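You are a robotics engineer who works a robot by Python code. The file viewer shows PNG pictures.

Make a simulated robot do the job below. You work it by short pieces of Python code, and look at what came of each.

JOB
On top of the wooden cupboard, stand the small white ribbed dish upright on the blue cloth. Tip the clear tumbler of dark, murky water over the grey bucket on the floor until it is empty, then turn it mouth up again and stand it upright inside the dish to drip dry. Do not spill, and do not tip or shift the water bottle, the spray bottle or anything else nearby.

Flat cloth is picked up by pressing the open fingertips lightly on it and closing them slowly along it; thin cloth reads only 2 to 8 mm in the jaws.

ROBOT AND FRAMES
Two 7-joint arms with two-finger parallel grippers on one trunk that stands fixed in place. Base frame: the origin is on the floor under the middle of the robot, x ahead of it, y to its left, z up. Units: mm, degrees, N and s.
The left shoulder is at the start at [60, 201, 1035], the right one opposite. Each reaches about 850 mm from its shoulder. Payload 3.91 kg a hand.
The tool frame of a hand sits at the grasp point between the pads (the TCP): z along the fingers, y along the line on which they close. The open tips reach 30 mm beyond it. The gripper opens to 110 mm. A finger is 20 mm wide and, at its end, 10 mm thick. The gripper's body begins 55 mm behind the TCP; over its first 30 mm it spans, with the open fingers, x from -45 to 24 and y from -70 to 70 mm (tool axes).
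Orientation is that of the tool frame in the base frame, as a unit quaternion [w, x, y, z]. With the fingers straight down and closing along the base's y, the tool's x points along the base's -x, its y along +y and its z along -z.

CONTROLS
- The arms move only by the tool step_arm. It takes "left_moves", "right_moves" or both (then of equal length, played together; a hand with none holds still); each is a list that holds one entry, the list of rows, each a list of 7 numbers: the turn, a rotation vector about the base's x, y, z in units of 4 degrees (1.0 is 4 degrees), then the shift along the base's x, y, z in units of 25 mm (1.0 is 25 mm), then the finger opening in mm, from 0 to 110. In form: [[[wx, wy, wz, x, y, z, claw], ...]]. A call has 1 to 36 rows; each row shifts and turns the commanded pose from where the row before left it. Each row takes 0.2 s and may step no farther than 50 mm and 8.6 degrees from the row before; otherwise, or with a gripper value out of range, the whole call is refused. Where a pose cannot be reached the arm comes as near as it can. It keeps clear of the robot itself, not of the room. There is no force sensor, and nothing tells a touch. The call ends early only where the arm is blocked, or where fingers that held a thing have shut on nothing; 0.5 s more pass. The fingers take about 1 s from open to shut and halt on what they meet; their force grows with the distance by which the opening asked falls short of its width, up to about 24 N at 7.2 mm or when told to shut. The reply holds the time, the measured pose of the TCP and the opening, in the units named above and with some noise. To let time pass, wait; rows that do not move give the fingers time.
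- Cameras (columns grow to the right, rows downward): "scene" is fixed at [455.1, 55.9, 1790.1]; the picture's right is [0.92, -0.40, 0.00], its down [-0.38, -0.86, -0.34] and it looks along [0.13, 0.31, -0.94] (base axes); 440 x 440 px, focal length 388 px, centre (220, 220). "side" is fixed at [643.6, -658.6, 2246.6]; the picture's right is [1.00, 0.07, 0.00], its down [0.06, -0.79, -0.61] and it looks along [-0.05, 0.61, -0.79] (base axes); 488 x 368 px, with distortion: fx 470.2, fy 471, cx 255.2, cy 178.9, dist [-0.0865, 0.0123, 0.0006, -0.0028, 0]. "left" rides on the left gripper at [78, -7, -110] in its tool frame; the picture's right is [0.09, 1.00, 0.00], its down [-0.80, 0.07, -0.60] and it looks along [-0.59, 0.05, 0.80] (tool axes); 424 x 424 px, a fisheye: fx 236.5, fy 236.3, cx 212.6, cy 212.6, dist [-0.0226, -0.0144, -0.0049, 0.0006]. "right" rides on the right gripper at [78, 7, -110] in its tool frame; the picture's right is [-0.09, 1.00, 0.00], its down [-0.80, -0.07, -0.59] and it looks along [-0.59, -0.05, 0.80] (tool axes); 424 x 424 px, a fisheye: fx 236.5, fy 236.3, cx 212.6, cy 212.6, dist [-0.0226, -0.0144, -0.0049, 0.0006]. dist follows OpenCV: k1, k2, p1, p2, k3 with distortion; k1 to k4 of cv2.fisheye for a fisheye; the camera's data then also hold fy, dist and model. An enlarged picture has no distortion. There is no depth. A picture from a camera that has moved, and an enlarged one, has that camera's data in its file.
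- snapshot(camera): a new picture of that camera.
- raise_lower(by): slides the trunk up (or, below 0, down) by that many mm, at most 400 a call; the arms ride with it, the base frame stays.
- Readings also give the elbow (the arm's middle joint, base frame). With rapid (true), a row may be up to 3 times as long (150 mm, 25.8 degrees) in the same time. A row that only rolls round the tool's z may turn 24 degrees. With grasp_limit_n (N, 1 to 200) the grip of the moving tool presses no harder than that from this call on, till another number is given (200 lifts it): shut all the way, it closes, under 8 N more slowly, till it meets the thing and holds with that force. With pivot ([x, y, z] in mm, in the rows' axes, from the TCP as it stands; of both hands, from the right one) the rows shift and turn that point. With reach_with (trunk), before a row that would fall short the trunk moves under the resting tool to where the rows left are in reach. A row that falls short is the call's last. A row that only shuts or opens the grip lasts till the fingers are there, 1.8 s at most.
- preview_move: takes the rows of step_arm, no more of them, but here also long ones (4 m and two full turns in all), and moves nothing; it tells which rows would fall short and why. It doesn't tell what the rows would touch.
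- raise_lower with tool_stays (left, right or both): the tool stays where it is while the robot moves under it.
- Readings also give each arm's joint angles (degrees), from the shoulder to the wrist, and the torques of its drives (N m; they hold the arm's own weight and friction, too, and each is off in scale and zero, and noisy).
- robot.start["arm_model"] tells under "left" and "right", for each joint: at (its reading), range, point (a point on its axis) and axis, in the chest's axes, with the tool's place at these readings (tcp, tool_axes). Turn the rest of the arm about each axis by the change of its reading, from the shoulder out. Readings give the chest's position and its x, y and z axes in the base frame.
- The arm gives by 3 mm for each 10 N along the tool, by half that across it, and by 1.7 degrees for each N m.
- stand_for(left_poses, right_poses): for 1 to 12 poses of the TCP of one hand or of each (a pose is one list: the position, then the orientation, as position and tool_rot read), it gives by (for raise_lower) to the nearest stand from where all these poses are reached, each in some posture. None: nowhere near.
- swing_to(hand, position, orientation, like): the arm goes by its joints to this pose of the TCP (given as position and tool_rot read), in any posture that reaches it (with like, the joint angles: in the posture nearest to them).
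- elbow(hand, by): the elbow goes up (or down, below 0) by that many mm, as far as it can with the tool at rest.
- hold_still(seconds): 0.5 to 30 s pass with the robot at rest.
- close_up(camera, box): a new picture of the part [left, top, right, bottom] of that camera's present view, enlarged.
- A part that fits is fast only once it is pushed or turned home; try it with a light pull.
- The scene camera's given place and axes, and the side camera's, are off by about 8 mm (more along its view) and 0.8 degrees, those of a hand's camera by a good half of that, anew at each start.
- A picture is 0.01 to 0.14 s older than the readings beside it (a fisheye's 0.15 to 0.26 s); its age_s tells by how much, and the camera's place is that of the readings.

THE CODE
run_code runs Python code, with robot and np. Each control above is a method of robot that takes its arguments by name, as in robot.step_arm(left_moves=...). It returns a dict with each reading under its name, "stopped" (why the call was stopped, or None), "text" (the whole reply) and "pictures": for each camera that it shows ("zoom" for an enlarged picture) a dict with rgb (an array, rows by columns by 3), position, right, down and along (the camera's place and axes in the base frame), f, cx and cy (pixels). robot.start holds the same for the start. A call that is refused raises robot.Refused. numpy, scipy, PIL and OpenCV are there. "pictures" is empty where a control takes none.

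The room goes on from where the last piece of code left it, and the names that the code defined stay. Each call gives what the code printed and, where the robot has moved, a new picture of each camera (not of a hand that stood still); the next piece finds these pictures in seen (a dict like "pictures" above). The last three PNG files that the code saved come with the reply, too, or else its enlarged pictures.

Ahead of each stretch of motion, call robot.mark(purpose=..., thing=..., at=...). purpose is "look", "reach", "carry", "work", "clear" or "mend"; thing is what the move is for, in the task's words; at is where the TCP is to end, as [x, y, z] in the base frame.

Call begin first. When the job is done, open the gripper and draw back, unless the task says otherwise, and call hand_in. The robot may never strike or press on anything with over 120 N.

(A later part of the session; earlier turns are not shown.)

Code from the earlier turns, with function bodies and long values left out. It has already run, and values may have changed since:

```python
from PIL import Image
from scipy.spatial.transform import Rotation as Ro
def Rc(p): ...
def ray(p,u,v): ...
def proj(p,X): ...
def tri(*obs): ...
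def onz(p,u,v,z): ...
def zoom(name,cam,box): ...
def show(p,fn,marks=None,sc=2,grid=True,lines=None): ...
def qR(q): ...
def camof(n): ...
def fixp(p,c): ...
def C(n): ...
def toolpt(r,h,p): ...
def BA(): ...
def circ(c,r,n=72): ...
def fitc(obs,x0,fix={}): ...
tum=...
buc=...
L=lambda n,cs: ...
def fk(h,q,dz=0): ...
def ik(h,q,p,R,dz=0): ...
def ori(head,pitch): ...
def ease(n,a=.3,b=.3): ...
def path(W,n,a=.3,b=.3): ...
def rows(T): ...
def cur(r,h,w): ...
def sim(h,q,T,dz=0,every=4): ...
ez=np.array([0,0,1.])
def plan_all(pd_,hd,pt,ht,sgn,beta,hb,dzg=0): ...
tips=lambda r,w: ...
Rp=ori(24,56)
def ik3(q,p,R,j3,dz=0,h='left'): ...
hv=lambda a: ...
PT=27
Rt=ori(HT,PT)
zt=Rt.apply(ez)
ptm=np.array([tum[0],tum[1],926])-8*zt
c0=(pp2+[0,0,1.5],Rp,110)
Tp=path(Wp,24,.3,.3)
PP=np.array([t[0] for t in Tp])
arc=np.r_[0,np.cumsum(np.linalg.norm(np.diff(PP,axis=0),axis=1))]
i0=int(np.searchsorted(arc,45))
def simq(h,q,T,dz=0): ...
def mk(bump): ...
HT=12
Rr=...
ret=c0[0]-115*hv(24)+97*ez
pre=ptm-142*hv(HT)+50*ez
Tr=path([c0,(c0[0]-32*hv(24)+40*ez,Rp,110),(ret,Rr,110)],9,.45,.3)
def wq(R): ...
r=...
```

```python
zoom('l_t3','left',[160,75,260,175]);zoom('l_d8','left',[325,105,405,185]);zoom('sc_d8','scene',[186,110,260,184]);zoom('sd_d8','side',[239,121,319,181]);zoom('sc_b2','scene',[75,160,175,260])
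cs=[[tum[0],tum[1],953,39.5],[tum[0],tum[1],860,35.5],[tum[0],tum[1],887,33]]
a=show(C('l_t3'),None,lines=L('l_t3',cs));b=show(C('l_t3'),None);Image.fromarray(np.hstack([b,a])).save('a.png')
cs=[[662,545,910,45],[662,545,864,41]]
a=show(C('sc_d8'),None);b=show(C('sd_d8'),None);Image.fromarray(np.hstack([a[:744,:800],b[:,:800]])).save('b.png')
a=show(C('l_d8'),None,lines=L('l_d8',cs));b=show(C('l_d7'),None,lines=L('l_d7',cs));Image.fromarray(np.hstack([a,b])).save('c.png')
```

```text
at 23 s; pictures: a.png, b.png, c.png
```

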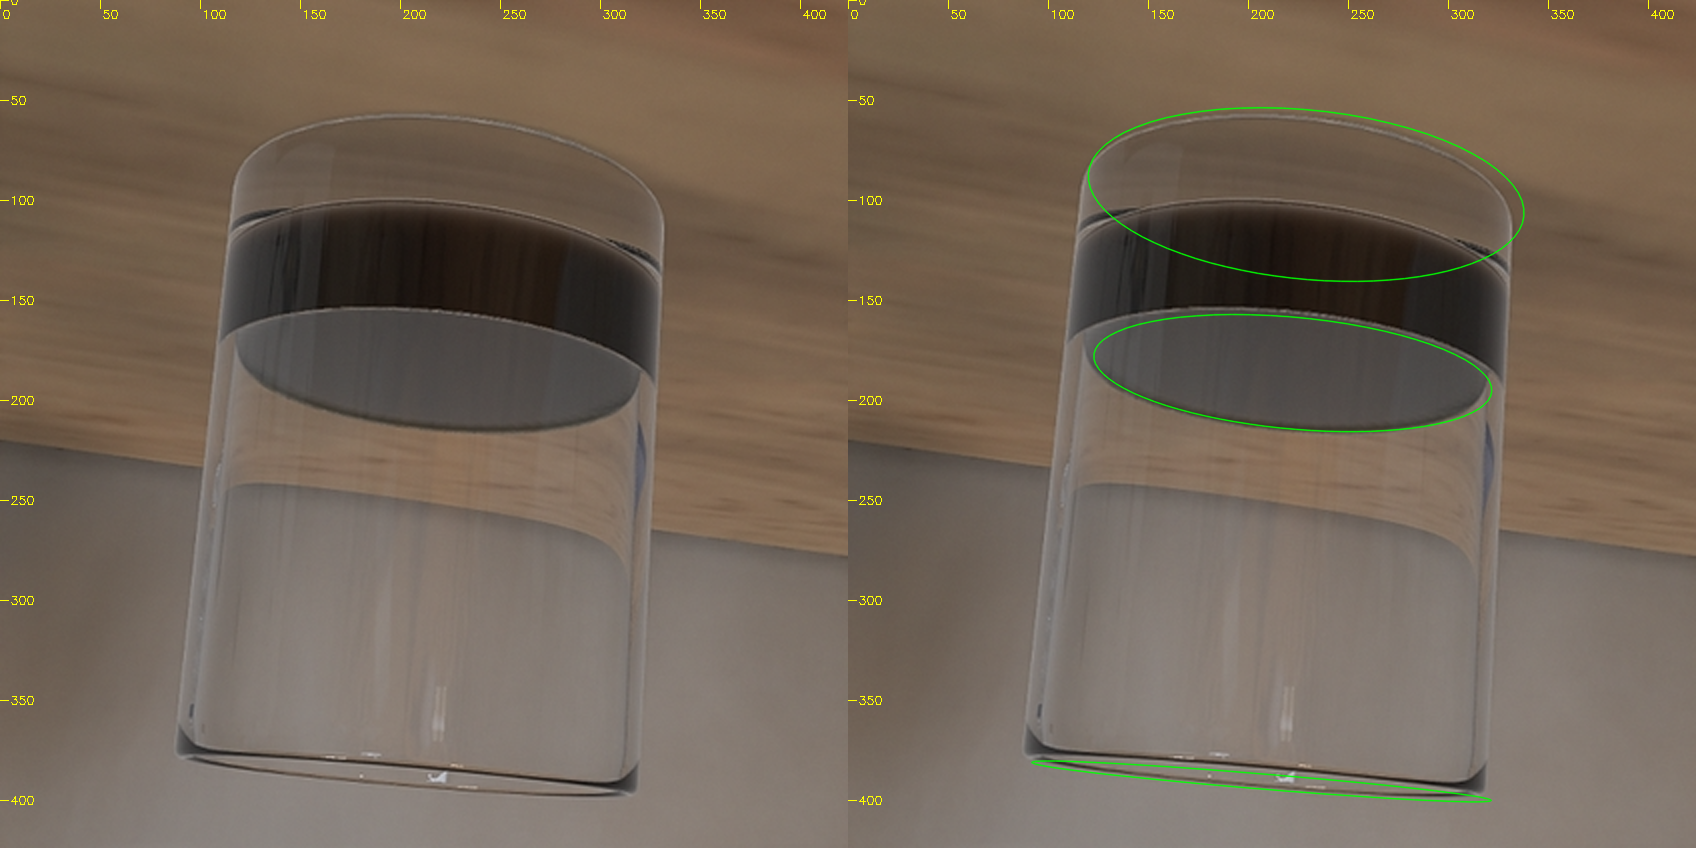

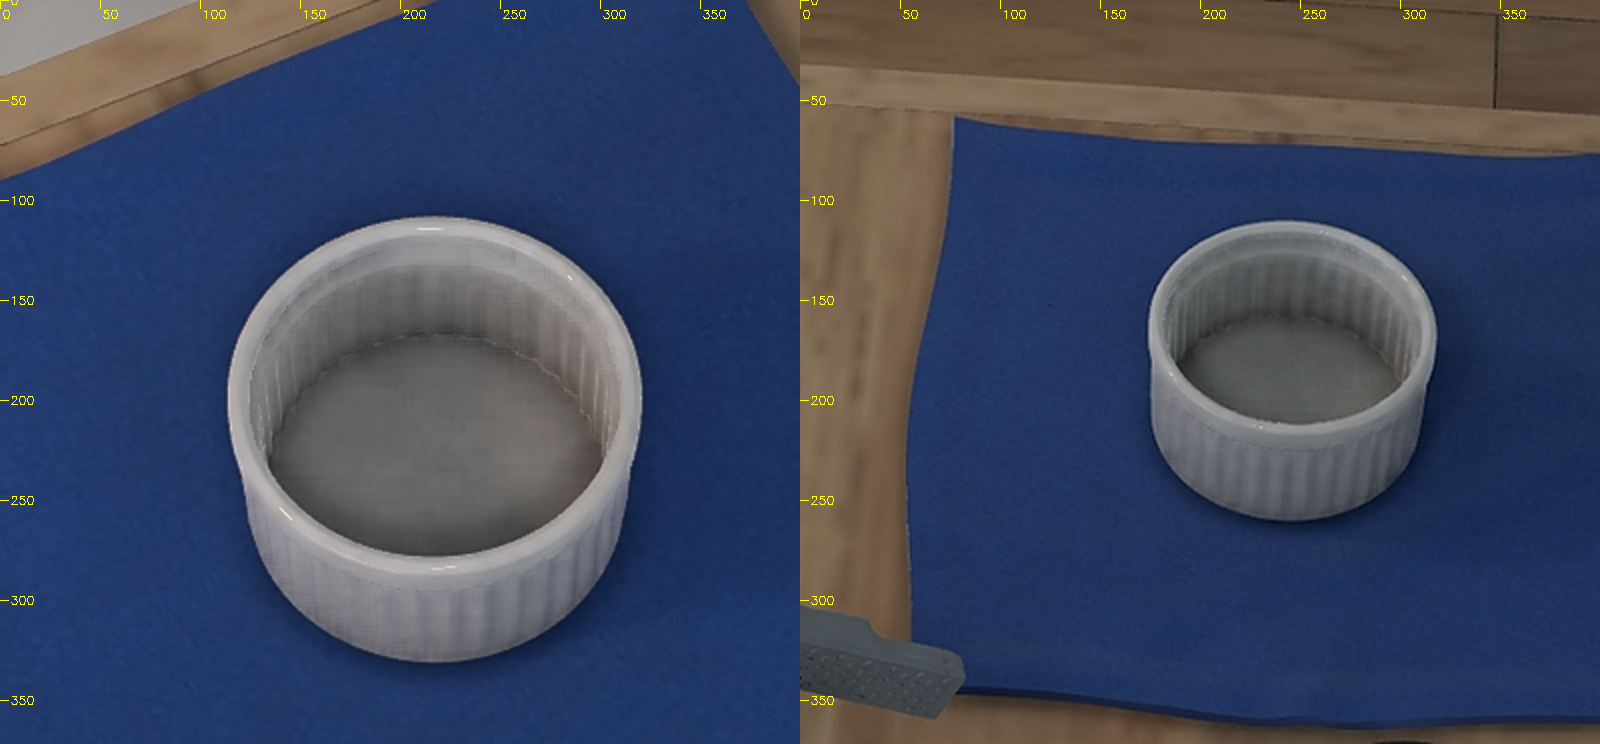

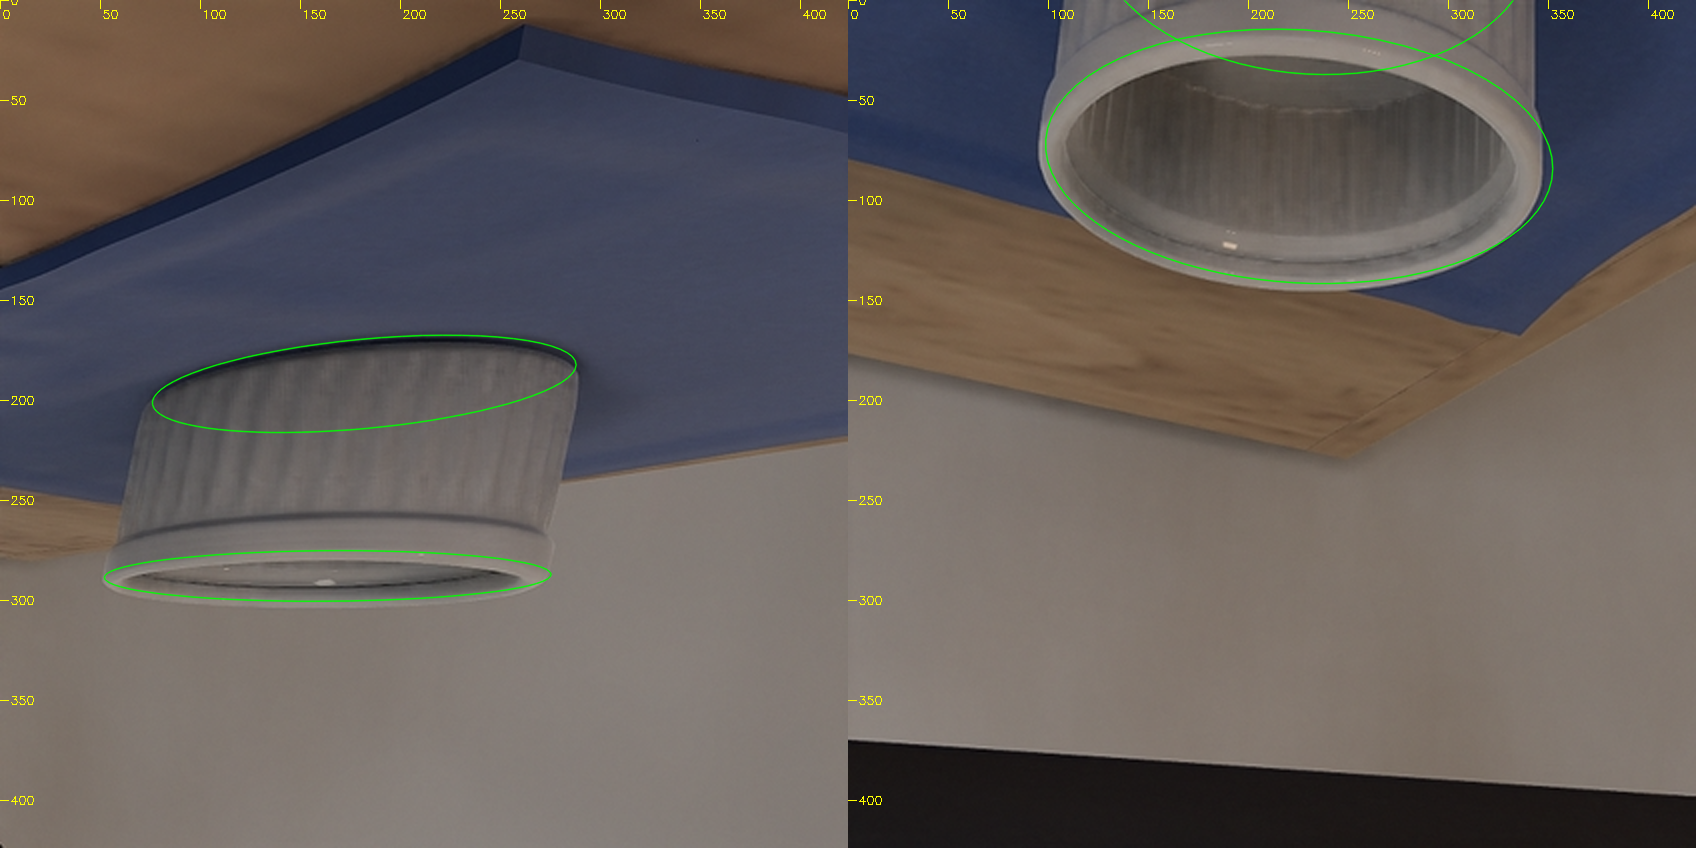

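```python
DF,res=fitc({'sc_d8':[(114,200),(321,198),(218,108),(140,140),(297,141)],'sd_d8':[(174,165),(318.5,166),(245,110)]},[662,545,910,45]);print('dish',DF,res)
ptm=np.array([tum[0],tum[1]-0.6,926.5])-8*zt
c=cur(r,'left',110)
T=path([c,(ptm-55*hv(HT)+10*ez,Rt,110),(ptm,Rt,110)],12,.3,.5)
r=robot.step_arm(left_moves=rows(T));print(r['text'],ptm,wq(Rt));r8=r
zoom('sc_t4','scene',[220,162,320,262]);zoom('sd_t4','side',[230,160,330,235]);
```

```text
dish [663.2 546.4 909.1  45. ] [ 0.1 -0.1 -0.  -0.3 -0.4 -0.   0.4  0.3]
rows 12 max deg 0.1 mm 18.0
t: 25.7
left_position: [697.3, 311.9, 928.8]
left_tool_rot: [0.518, -0.091, 0.849, 0.055]
left_width: 110.1
left_joint angles: [17.7, 46.8, 13.1, 89.2, 31.6, -29.3, -53.9]
left_joint torques: [-6.2, -17.78, 2.78, -4.51, -0.47, -0.44, -0.09]
left_elbow: [294.2, 350.7, 1227.8]
right_position: [334.6, -141.7, 1174.8]
right_tool_rot: [-0.001, 0.0, 1.0, 0.0]
right_width: 110.0
right_joint angles: [-29.5, 2.2, 3.1, 94.2, -16.9, 94.5, 32.9]
right_joint torques: [-2.38, -3.76, 2.2, -5.47, -0.07, -0.04, -0.04]
right_elbow: [71.1, -312.9, 1356.7]
left joints allow a turn about the tool's z of: [300.0, -330.0]
trunk travel left (down, up): [-479.0, 111.0]
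chest position: [1.6, 2.0, 1035.0]
chest axes: [[1.0, 0.0, -0.0018], [0.0, 1.0, -0.0003], [0.0018, 0.0003, 1.0]] [697.8 312.3 930.1] [0.519636262908508, -0.08912516610021276, 0.847969312320548, 0.05461597202931272]
at 26 s; pictures: scene, left, side, 062_zoom.png, 063_zoom.png
```

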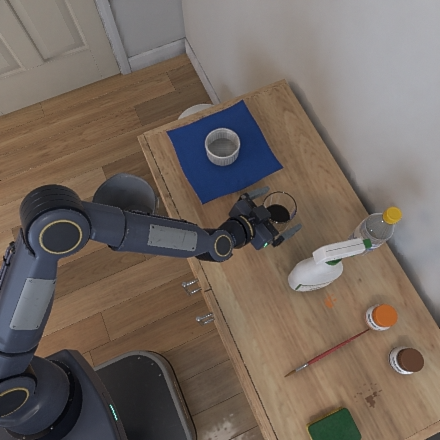

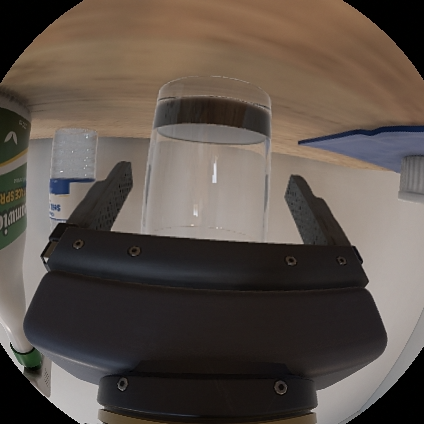

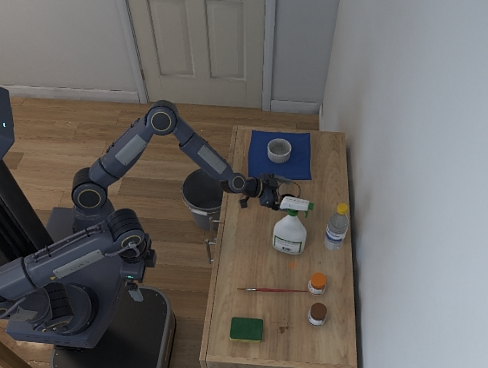

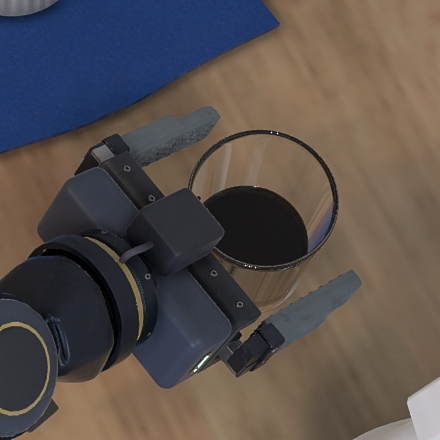

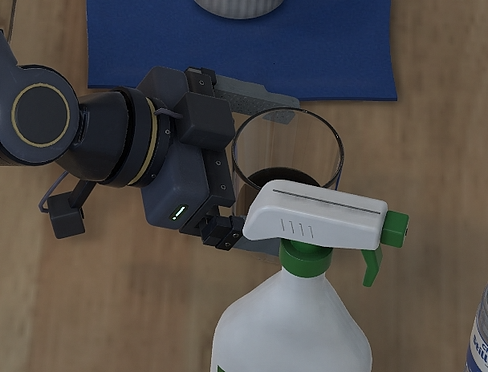

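```python
zoom('l_t4','left',[115,60,305,250])
r=robot.step_arm(left_moves=[[[0,0,0,0,0,0,0]]],grasp_limit_n=22);print(r['text']);r9=r
zoom('l_t5','left',[115,60,305,250]);zoom('sc_t5','scene',[220,162,320,262])
a=show(C('l_t4'),None);b=show(C('l_t5'),None,lines=L('l_t5',[[tum[0],tum[1],862,35.2],[tum[0],tum[1],886.5,33],[tum[0],tum[1],920,38]]));Image.fromarray(np.hstack([a,b])).save('a.png')
show(C('sc_b2'),'b.png',lines=L('sc_b2',[buc,[buc[0],buc[1],0,100]]));
```

```text
t: 27.2
left_position: [697.6, 311.3, 928.1]
left_tool_rot: [0.519, -0.089, 0.848, 0.057]
left_width: 76.3
left_joint angles: [17.7, 46.8, 13.1, 89.2, 31.2, -29.5, -53.8]
left_joint torques: [-5.68, -17.99, 2.34, -4.59, -0.34, -0.77, -0.04]
left_elbow: [294.2, 350.7, 1227.8]
right_position: [334.6, -141.9, 1174.8]
right_tool_rot: [-0.001, 0.0, 1.0, 0.0]
right_width: 110.0
right_joint angles: [-29.5, 2.2, 3.1, 94.1, -16.9, 94.5, 32.9]
right_joint torques: [-2.61, -3.7, 2.06, -5.41, -0.05, 0.0, 0.02]
right_elbow: [71.1, -312.9, 1356.7]
left joints allow a turn about the tool's z of: [300.0, -330.0]
trunk travel left (down, up): [-479.0, 111.0]
chest position: [1.6, 1.9, 1035.0]
chest axes: [[1.0, -0.0001, -0.0018], [0.0001, 1.0, -0.0002], [0.0018, 0.0002, 1.0]]
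at 27 s; pictures: scene, left, side, a.png, b.png
```

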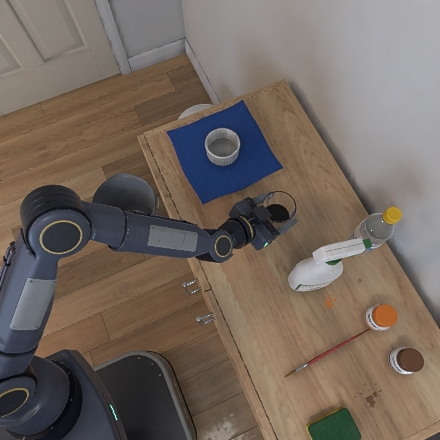

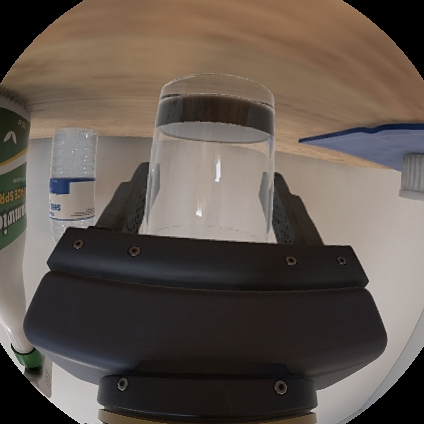

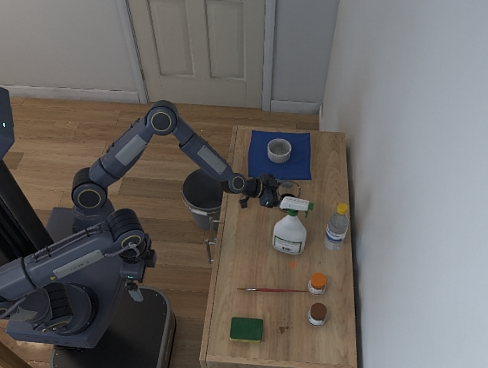

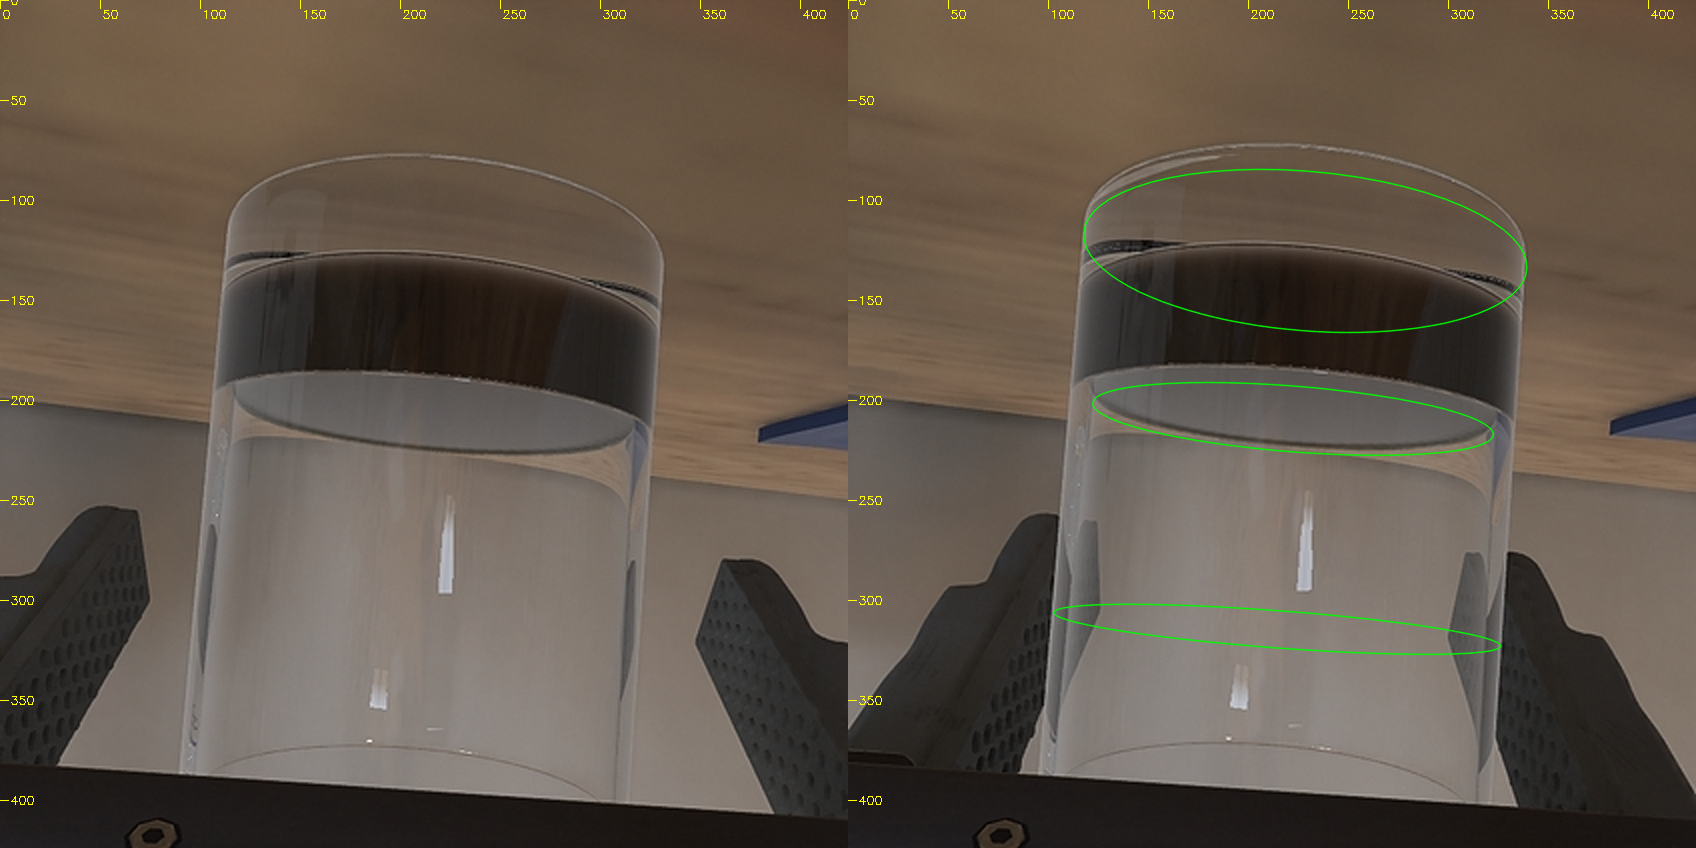

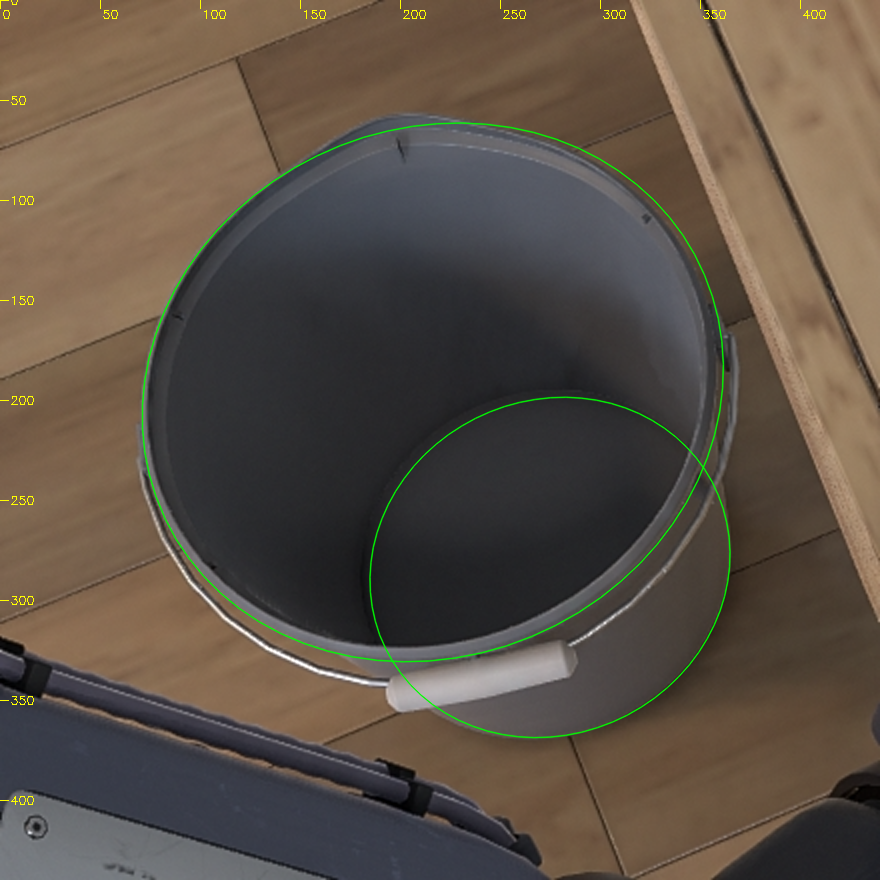

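```python
BC=np.array([316,805,0.])
c=(np.array([697.5,311.7,928.5]),Rt,0)
def mkpour(hb,beta,dz,zp=415,tilt=118):
    Rb=ori(hb,PT);d=hv(hb+90-beta);k=np.cross(ez,d)
    pb2=BC-55*d-7*hv(hb)-10*hv(hb-beta)+zp*ez;pb=pb2-dz*ez
    Tc=path([c,(c[0]+[-10,-1,35],Rt,0),(np.array([575,385,992.]),ori(HT+(hb-HT)*.22,PT),0),(np.array([425,615,975.]),ori(HT+(hb-HT)*.7,PT),0),(pb+[8,-25,(975-pb[2])*.5],ori(hb-3,PT),0),(pb,Rb,0)],32,.25,.3)
    Tt=path([(pb2,Rb,0),(pb2,Ro.from_rotvec(k*np.radians(tilt))*Rb,0)],30)
    return Tc,Tt,k,d
for dz in (-400,-300):
  for hb in (65,75,85):
    for beta in (15,30,45):
        Tc,Tt,k,d=mkpour(hb,beta,dz)
        Q,E=simq('left',r['left_joint angles'],Tc);Q2,E2=simq('left',Q[-1],Tt,dz);Q3,E3=simq('left',Q2[-1],Tt[::-1],dz)
        print(dz,hb,beta,'start',np.round(Q[-1]),'end',np.round(Q2[-1]),'el',np.round(E2[-1]),'maxstep %.0f'%np.abs(np.diff(Q2,axis=0)).max(),'min|j6| %.0f'%np.abs(Q2[:,5]).min(),'elx %.0f'%E2[:,0].max())
```

```text
-400 65 15 start [ 64.  46.   3.  90.   9. -37. -17.] end [110. 107. 110.  67. -29.  30.  22.] el [-49. 453. 437.] maxstep 7 min|j6| 0 elx 164
-400 65 30 start [ 66.  45.   3.  93.   7. -39. -15.] end [106.  83.  78.  49.   3.  57.  21.] el [-30. 519. 564.] maxstep 7 min|j6| 0 elx 158
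-400 65 45 start [ 67.  44.   3.  95.   5. -40. -14.] end [ 80.  85.  50.  -5.  13. 105.  29.] el [118. 523. 550.] maxstep 11 min|j6| 0 elx 151
-400 75 15 start [ 56.  48.  -3.  86.  29. -39. -24.] end [108. 112. 114.  72. -42.  17.  30.] el [-38. 436. 413.] maxstep 6 min|j6| 1 elx 199
-400 75 30 start [ 57.  47.  -3.  90.  27. -41. -22.] end [109.  81.  75.  59.  13.  41.  15.] el [-46. 517. 576.] maxstep 6 min|j6| 1 elx 194
-400 75 45 start [ 58.  45.  -3.  93.  25. -42. -20.] end [89. 72. 32. 30. 35. 81. 23.] el [ 64. 539. 625.] maxstep 6 min|j6| 0 elx 187
-400 85 15 start [ 50.  51.  -8.  80.  49. -40. -33.] end [110.  97.  88.  76. -83. -17.  92.] el [-54. 485. 491.] maxstep 7 min|j6| 16 elx 228
-400 85 30 start [ 50.  49.  -7.  84.  47. -42. -30.] end [111.  84.  79.  67.  16.  26.  12.] el [-59. 510. 563.] maxstep 6 min|j6| 0 elx 224
-400 85 45 start [ 51.  48.  -7.  87.  45. -44. -27.] end [86. 64. 13. 45. 60. 71. 15.] el [ 82. 537. 673.] maxstep 6 min|j6| 1 elx 219
-300 65 15 start [ 66.  61.   3.  80.   5. -43. -14.] end [  98.   87.   46.   49. -109.  -54.  148.] el [ 15. 522. 637.] maxstep 27 min|j6| 6 elx 178
-300 65 30 start [ 67.  60.   3.  83.   3. -45. -13.] end [ 97.  97.  90.  28. -12.  67.  16.] el [ 21. 500. 583.] maxstep 8 min|j6| 2 elx 173
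-300 65 45 start [ 69.  60.   3.  86.   1. -47. -12.] end [83. 91. 55.  2.  4. 98. 21.] el [101. 515. 616.] maxstep 42 min|j6| 0 elx 179
-300 75 15 start [ 59.  63.  -2.  76.  24. -43. -19.] end [ 101.   91.   59.   56. -105.  -42.  133.] el [ -6. 510. 615.] maxstep 15 min|j6| 13 elx 215
-300 75 30 start [ 60.  62.  -2.  80.  22. -46. -17.] end [103.  97.  86.  43.  -5.  49.  15.] el [-13. 494. 583.] maxstep 7 min|j6| 1 elx 211
-300 75 45 start [ 61.  61.  -2.  83.  20. -47. -15.] end [81. 94. 46. -4. 19. 92. 25.] el [114. 507. 600.] maxstep 12 min|j6| 2 elx 205
-300 85 15 start [ 53.  66.  -6.  70.  44. -43. -26.] end [ 99.  91.  57.  60. -81. -42. 114.] el [  6. 514. 618.] maxstep 7 min|j6| 31 elx 244
-300 85 30 start [ 53.  64.  -6.  74.  42. -45. -24.] end [105. 100.  90.  53.  -6.  33.  14.] el [-28. 482. 569.] maxstep 6 min|j6| 1 elx 242
-300 85 45 start [ 54.  63.  -6.  78.  39. -47. -21.] end [89. 83. 35. 26. 36. 70. 19.] el [ 67. 530. 658.] maxstep 5 min|j6| 2 elx 238
at 27 s; pictures: none, as the robot has not moved
```

```python
hb,beta,dz=85,15,-300
_,Tt,k,d=mkpour(hb,beta,dz)
pb2=Tt[0][0];Rb=Tt[0][1];pb=pb2-dz*ez
Wc=[c,(c[0]+[-10,-1,35],Rt,0),(np.array([575,385,990.]),ori(28,PT),0),(np.array([425,600,985.]),ori(64,PT),0),(np.array([pb[0]+3,pb[1]-35,885]),ori(82,PT),0),(pb,Rb,0)]
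Tc=path(Wc,34,.28,.3)
AX=Rt.inv().apply(ez);BASE=Rt.inv().apply(np.array([tum[0],tum[1],859.5])-c[0])
e1=Rt.inv().apply(hv(HT));e2=np.array([0,1,0.])
ring=lambda h,rr:[BASE+AX*h+rr*(np.cos(a)*e1+np.sin(a)*e2) for a in np.linspace(0,2*np.pi,25)]
HP=np.array(ring(0,36)+ring(92,40)+[[x,y,z] for x in(-45,26) for y in(-72,72) for z in(-55,-120)]+[[x,y,z] for x in(70,104) for y in(-22,8) for z in(-105,-138)]+[[50*np.cos(a),50*np.sin(a),z] for a in np.linspace(0,6.28,13) for z in(-140,-205,-250)])
def cupclear(p,R):
    X=p+R.apply(HP);lo=np.array([470,-250,0]);hi=np.array([930,693,864])
    return np.linalg.norm(np.maximum(0,np.maximum(lo-X,X-hi)),axis=1).min()
def dishclear(p,R):
    X=p+R.apply(HP);return np.hypot(np.maximum(0,np.linalg.norm(X[:,:2]-DF[:2],axis=1)-45),np.maximum(0,X[:,2]-912)).min()
for p,R,w in Tc[::2]: print(np.round(p),'cup %.0f dish %.0f tilt %.1f'%(cupclear(p,R),dishclear(p,R),np.degrees(np.arccos(min(1,R.apply(AX)[2])))))
A=np.diff([t[0] for t in Tc],2,axis=0)/.04;print('max acc',np.linalg.norm(A,axis=1).max())
for p,R,w in Tt[::5]: print('pour cup %.0f lowest %.0f'%(cupclear(p,R),(p+R.apply(HP))[:,2].min()))
sim('left',r['left_joint angles'],Tc,every=6)
print(robot.preview_move(left_moves=rows(Tc))['text'])
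```

```text
[698. 312. 928.] cup 0 dish 138 tilt 0.0
[695. 311. 941.] cup 8 dish 141 tilt 0.0
[686. 311. 965.] cup 32 dish 150 tilt 0.0
[657. 324. 978.] cup 45 dish 139 tilt 0.0
[607. 358. 988.] cup 55 dish 111 tilt 0.0
[563. 397. 990.] cup 57 dish 92 tilt 0.0
[526. 439. 990.] cup 57 dish 86 tilt 0.0
[492. 485. 989.] cup 56 dish 95 tilt 0.0
[462. 534. 988.] cup 55 dish 118 tilt 0.0
[435. 582. 986.] cup 53 dish 149 tilt 0.0
[410. 630. 978.] cup 50 dish 177 tilt 0.0
[386. 682. 947.] cup 50 dish 189 tilt 0.0
[369. 724. 903.] cup 57 dish 203 tilt 0.0
[366. 746. 858.] cup 40 dish 206 tilt 0.0
[364. 760. 806.] cup 40 dish 210 tilt 0.0
[364. 768. 759.] cup 41 dish 212 tilt 0.0
[364. 770. 727.] cup 41 dish 213 tilt 0.0
[364. 770. 715.] cup 41 dish 213 tilt 0.0
max acc 219.5308214725324
pour cup 41 lowest 346
pour cup 43 lowest 340
pour cup 57 lowest 336
pour cup 58 lowest 346
pour cup 57 lowest 360
pour cup 55 lowest 336
pour cup 55 lowest 329
0 [698. 312. 928.] [ 18.  47.  13.  89.  31. -29. -54.] el [ 296.  351. 1226.] wr [ 519.  274. 1022.] 
6 [657. 324. 978.] [ 16.  36.  11.  98.  38. -30. -55.] el [ 252.  347. 1272.] wr [ 480.  276. 1071.] 
12 [526. 439. 990.] [ 23.  22.   7. 115.  43. -41. -47.] el [ 174.  355. 1314.] wr [ 382.  326. 1083.] 
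18 [435. 582. 986.] [ 33.  19.  -1. 112.  49. -41. -45.] el [ 151.  367. 1316.] wr [ 347.  422. 1079.] 
24 [369. 724. 903.] [ 45.  35.  -7.  94.  51. -40. -37.] el [ 197.  426. 1248.] wr [340. 544. 996.] 
30 [364. 768. 759.] [ 52.  59.  -7.  76.  45. -43. -28.] el [ 238.  475. 1123.] wr [347. 586. 852.] 
34 [364. 770. 715.] [ 53.  66.  -7.  70.  44. -43. -26.] el [ 244.  481. 1082.] wr [348. 588. 808.] 
rows 34 max deg 4.2 mm 33.6
every row is in reach
at 27 s; pictures: scene, side
```

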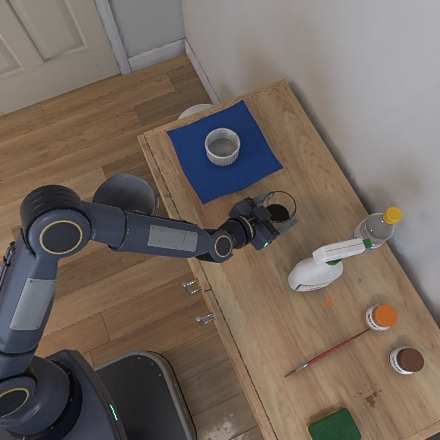

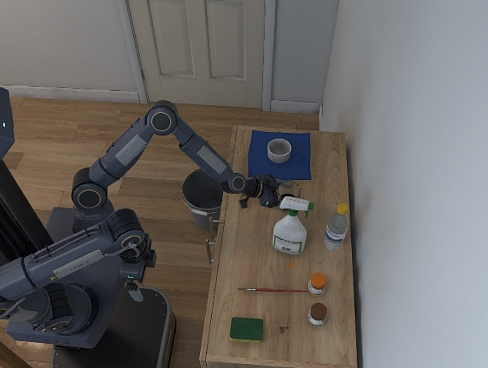

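```python
pb2=pb2+[-6,0,0];pb=pb2-dz*ez
Wc=[c,(c[0]+[-10,-1,35],Rt,0),(np.array([575,385,990.]),ori(28,PT),0),(np.array([420,600,985.]),ori(64,PT),0),(np.array([pb[0]+3,pb[1]-35,885]),ori(82,PT),0),(pb,Rb,0)]
Tc=path(Wc,34,.28,.3)
robot.mark(purpose='carry',thing='clear tumbler',at=pb2.tolist())
r=robot.step_arm(left_moves=rows(Tc));print(r['text'],pb,wq(Rb));r10=r
zoom('l_t6','left',[115,60,305,250]);
```

```text
rows 34 max deg 4.2 mm 33.7
t: 34.6
left_position: [357.5, 770.4, 714.9]
left_tool_rot: [0.383, -0.576, 0.627, 0.357]
left_width: 76.3
left_joint angles: [53.5, 65.0, -6.8, 71.2, 43.2, -43.7, -25.2]
left_joint torques: [-4.61, -22.58, -0.5, -4.39, -0.46, -1.43, -0.06]
left_elbow: [241.6, 482.4, 1085.2]
right_position: [334.6, -141.1, 1172.9]
right_tool_rot: [-0.001, 0.0, 1.0, -0.001]
right_width: 110.0
right_joint angles: [-29.5, 2.2, 3.0, 94.2, -16.9, 94.4, 32.8]
right_joint torques: [-2.64, -3.41, 2.06, -5.52, -0.05, 0.0, 0.0]
right_elbow: [71.1, -312.9, 1356.7]
left joints allow a turn about the tool's z of: [350.0, -280.0]
trunk travel left (down, up): [-479.0, 111.0]
chest position: [0.4, 1.6, 1035.0]
chest axes: [[1.0, 0.0, -0.0015], [0.0, 1.0, -0.0014], [0.0015, 0.0014, 1.0]] [357.7 769.8 715. ] [0.38522635028088703, -0.5760353456574319, 0.6286322696323315, 0.3529949138153324]
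at 35 s; pictures: scene, left, side, 073_zoom.png
```

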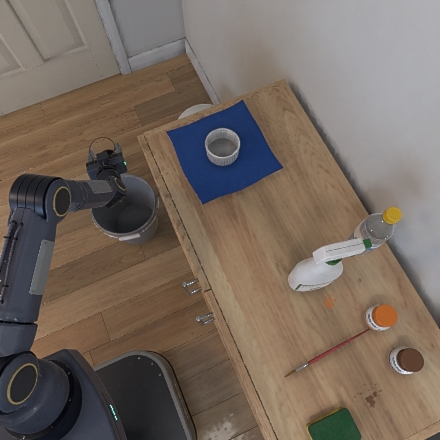

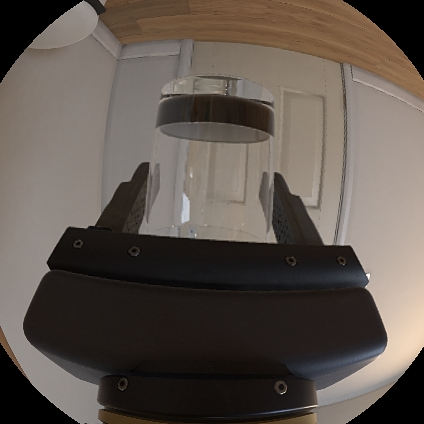

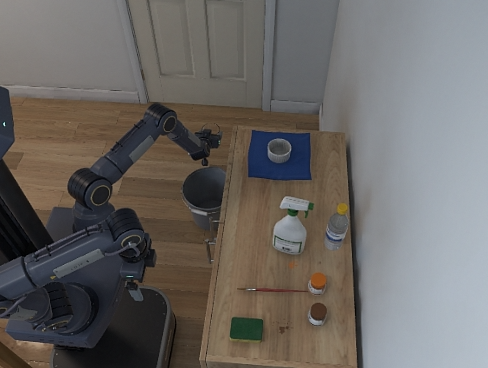

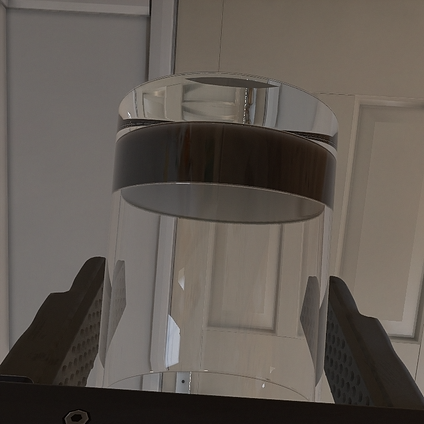

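```python
r=robot.raise_lower(by=-300);print(r['text']);r11=r
zoom('sc_b3','scene',[70,150,180,260]);zoom('sd_b3','side',[145,140,265,230])
cp=cur(r,'left',0)
lip=lambda p,R:min((p+R.apply(np.array(ring(92,38)))).tolist(),key=lambda x:x[2])
steps=np.array([2,4.5,6,7,7,7,6.5,5.5,4.5,3.5,3,2.5]+[2.2]*14+[2.6,3.2,3.8,4.2,4.2,4,3.4,2.4,1.2]);th=np.r_[0,np.cumsum(steps)]
sm=lambda x:np.clip(x,0,1)**2*(3-2*np.clip(x,0,1))
pose=lambda t:(cp[0]-15*ez*sm(t/70),Ro.from_rotvec(k*np.radians(t))*cp[1],0)
Tt=[pose(t) for t in th]
for t in (0,30,55,65,80,95,th[-1]):
    p,R,_=pose(t);print(round(t),'lip',np.array(lip(p,R))-BC,'lowest %.0f'%(p+R.apply(HP))[:,2].min(),'cup %.0f'%cupclear(p,R))
sim('left',r['left_joint angles'],Tt,dz=r['chest position'][2]-1034.9,every=5)
print(robot.preview_move(left_moves=rows(Tt))['text'])
a=show(C('sc_b3'),None,lines=L('sc_b3',[buc])+[proj(C('sc_b3'),cp[0]+cp[1].apply(np.array(ring(92,39.5))))]);b=show(C('sd_b3'),None,lines=L('sd_b3',[buc])+[proj(C('sd_b3'),cp[0]+cp[1].apply(np.array(ring(92,39.5))))]);Image.fromarray(np.hstack([a[60:804],b])).save('a.png')
```

```text
t: 38.8
left_position: [356.8, 770.1, 415.0]
left_tool_rot: [0.385, -0.575, 0.629, 0.356]
left_width: 76.3
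left_joint angles: [53.5, 64.8, -6.6, 71.2, 43.3, -43.7, -25.5]
left_joint torques: [-5.01, -22.1, -0.38, -5.22, -0.61, -1.48, 0.03]
left_elbow: [241.9, 481.9, 786.5]
right_position: [334.8, -140.7, 873.7]
right_tool_rot: [-0.001, 0.0, 1.0, -0.001]
right_width: 110.0
right_joint angles: [-28.8, 2.2, 3.8, 94.0, -16.9, 94.6, 32.9]
right_joint torques: [-2.76, -3.16, 2.01, -5.19, -0.02, -0.1, -0.02]
right_elbow: [69.6, -310.2, 1054.3]
trunk travel left (down, up): [-179.0, 411.0]
chest position: [1.9, 0.5, 734.6]
chest axes: [[1.0, 0.0, -0.0015], [0.0, 1.0, -0.0014], [0.0015, 0.0014, 1.0]]
0 lip [ 71.6 -49.1 437.8] lowest 346 cup 48
30 lip [ -1.  -12.2 408.8] lowest 330 cup 60
55 lip [  3.3 -13.8 381.6] lowest 330 cup 64
65 lip [  7.2 -15.2 373. ] lowest 335 cup 63
80 lip [ 15.  -18.  363.8] lowest 347 cup 63
95 lip [ 24.8 -21.6 357.2] lowest 333 cup 63
119 lip [ 42.6 -28.1 353. ] lowest 314 cup 60
0 [357. 770. 415.] [ 54.  65.  -7.  71.  43. -44. -25.] el [242. 482. 784.] wr [342. 588. 507.] 
5 [357. 770. 410.] [ 66.  62.   6.  75.  18. -38.   5.] el [182. 512. 789.] wr [298. 604. 514.] 
10 [357. 770. 402.] [ 83.  67.  26.  74. -13. -35.  34.] el [100. 537. 754.] wr [253. 620. 496.] 
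15 [357. 770. 400.] [ 89.  71.  35.  72. -28. -33.  47.] el [ 63. 539. 727.] wr [236. 626. 482.] 
20 [357. 770. 400.] [ 94.  76.  43.  70. -42. -32.  60.] el [ 35. 537. 699.] wr [222. 631. 468.] 
25 [357. 770. 400.] [ 98.  81.  49.  68. -56. -33.  75.] el [ 16. 530. 671.] wr [211. 635. 452.] 
30 [357. 770. 400.] [ 99.  87.  52.  63. -72. -37.  98.] el [  8. 522. 640.] wr [201. 639. 425.] 
35 [357. 770. 400.] [ 98.  91.  53.  57. -80. -45. 117.] el [ 14. 514. 615.] wr [199. 640. 397.] 
rows 35 max deg 7.0 mm 2.2
every row is in reach
at 39 s; pictures: scene, right, left, side, a.png
```

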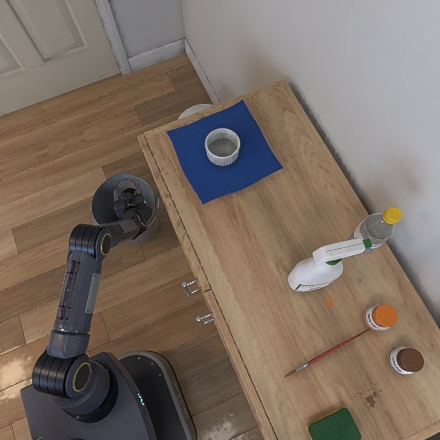

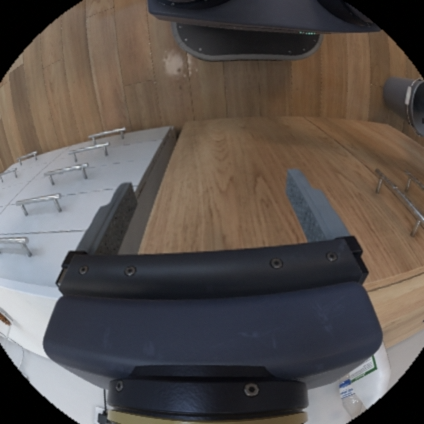

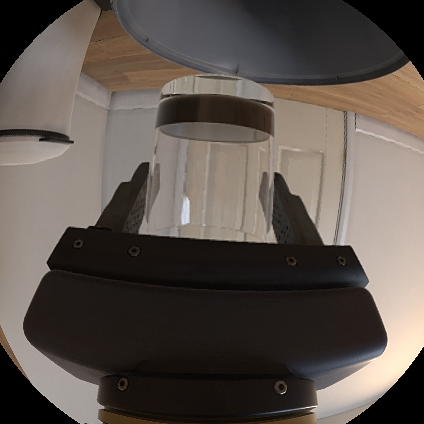

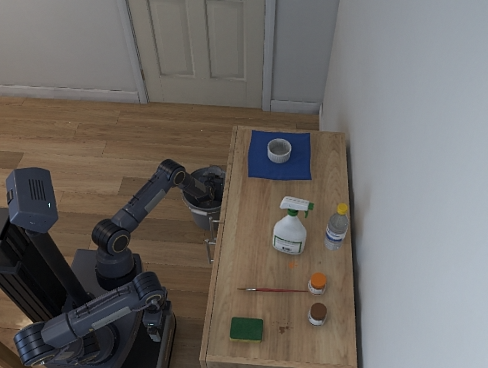

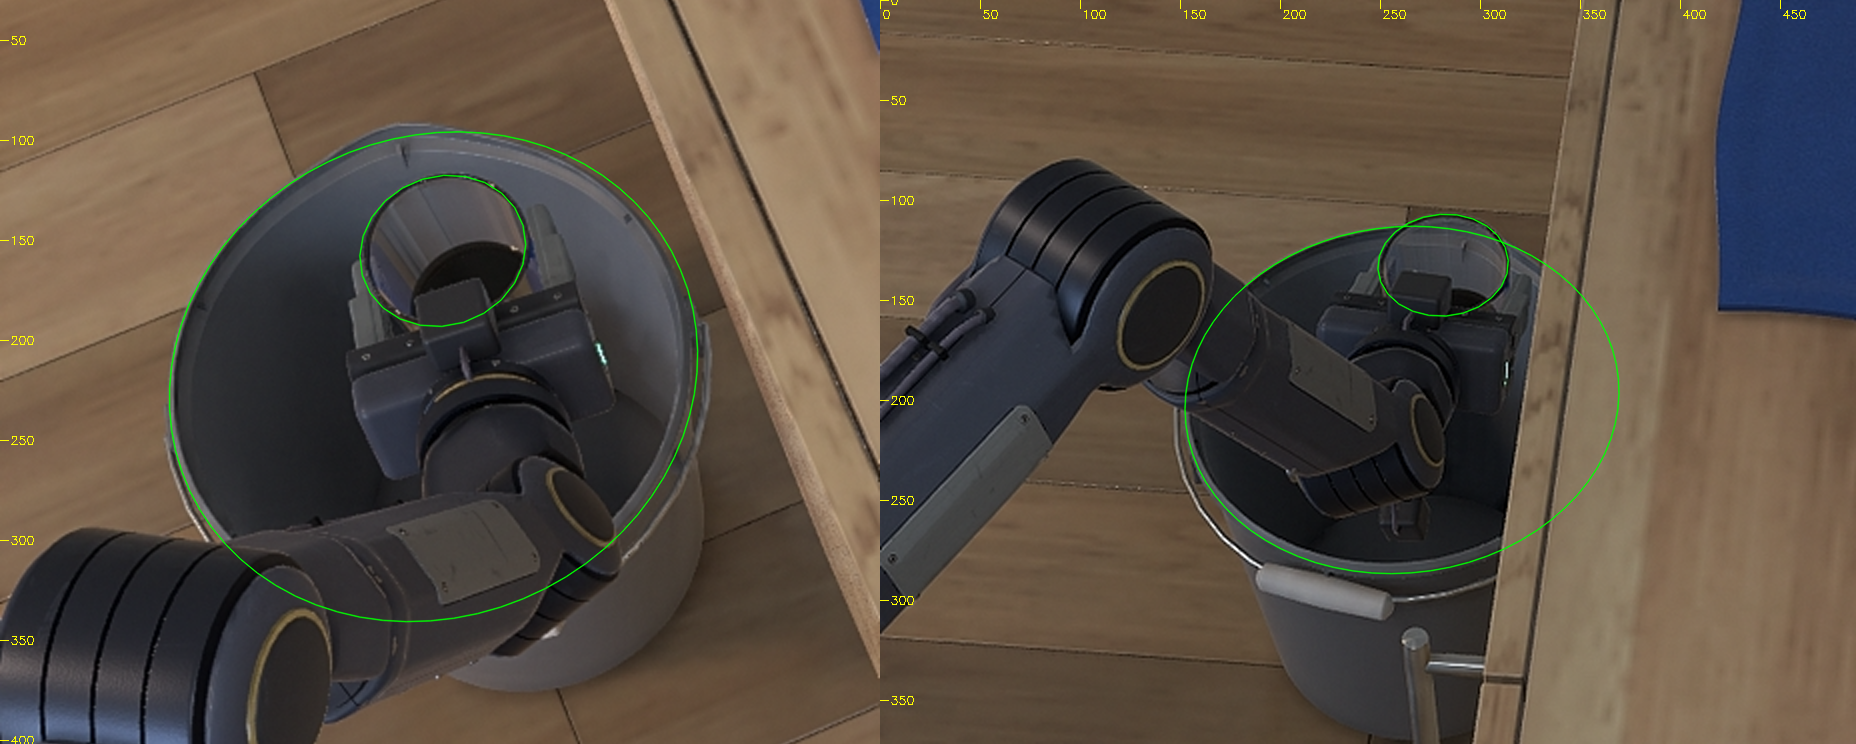

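```python
pose=lambda t:(cp[0]-10*ez*sm(t/70)+20*d*sm((t-55)/65),Ro.from_rotvec(k*np.radians(t))*cp[1],0)
Tt=[pose(t) for t in th]
Q,E=simq('left',r['left_joint angles'],Tt,-300);print(Q[-1],np.abs(Q[:,5]).min())
rw=rows(Tt);pv=robot.preview_move(left_moves=rw)['text'];print(pv)
if pv=='every row is in reach':
    robot.mark(purpose='work',thing='clear tumbler of dark, murky water over the grey bucket',at=Tt[-1][0].tolist())
    r=robot.step_arm(left_moves=[rw[0]+[[0,0,0,0,0,0,0]]]);print(r['text'],Tt[-1][0],wq(Tt[-1][1]));r12=r
    zoom('sc_b4','scene',[70,150,180,260]);zoom('sd_b4','side',[145,140,265,230]);zoom('l_t7','left',[115,60,305,250])
```

```text
[100.   90.   52.6  58.  -82.6 -45.3 119. ] 31.648690399793495
rows 35 max deg 7.0 mm 1.6
every row is in reach
t: 46.2
left_position: [338.3, 776.1, 404.4]
left_tool_rot: [-0.531, 0.695, -0.113, 0.471]
left_width: 76.3
left_joint angles: [100.4, 89.5, 53.0, 58.6, -82.9, -44.9, 119.6]
left_joint torques: [-1.52, -19.23, 5.37, -0.43, -0.03, -1.75, 0.07]
left_elbow: [0.8, 514.2, 623.6]
right_position: [334.5, -140.4, 874.3]
right_tool_rot: [-0.001, 0.0, 1.0, -0.001]
right_width: 110.0
right_joint angles: [-28.8, 2.3, 3.8, 93.9, -16.9, 94.6, 32.8]
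right_joint torques: [-2.54, -3.63, 2.12, -5.49, -0.06, 0.01, -0.03]
right_elbow: [73.1, -309.5, 1053.1]
left joints allow a turn about the tool's z of: [300.0, -50.0]
trunk travel left (down, up): [-179.0, 411.0]
chest position: [-0.4, 1.4, 734.6]
chest axes: [[1.0, 0.0, -0.0008], [0.0, 1.0, -0.0015], [0.0008, 0.0015, 1.0]] [338.  776.9 405. ] [0.5351337657745954, -0.6935585477328947, 0.11351998451757754, -0.4687447137938383]
at 46 s; pictures: scene, left, side, 082_zoom.png, 083_zoom.png, 084_zoom.png
```

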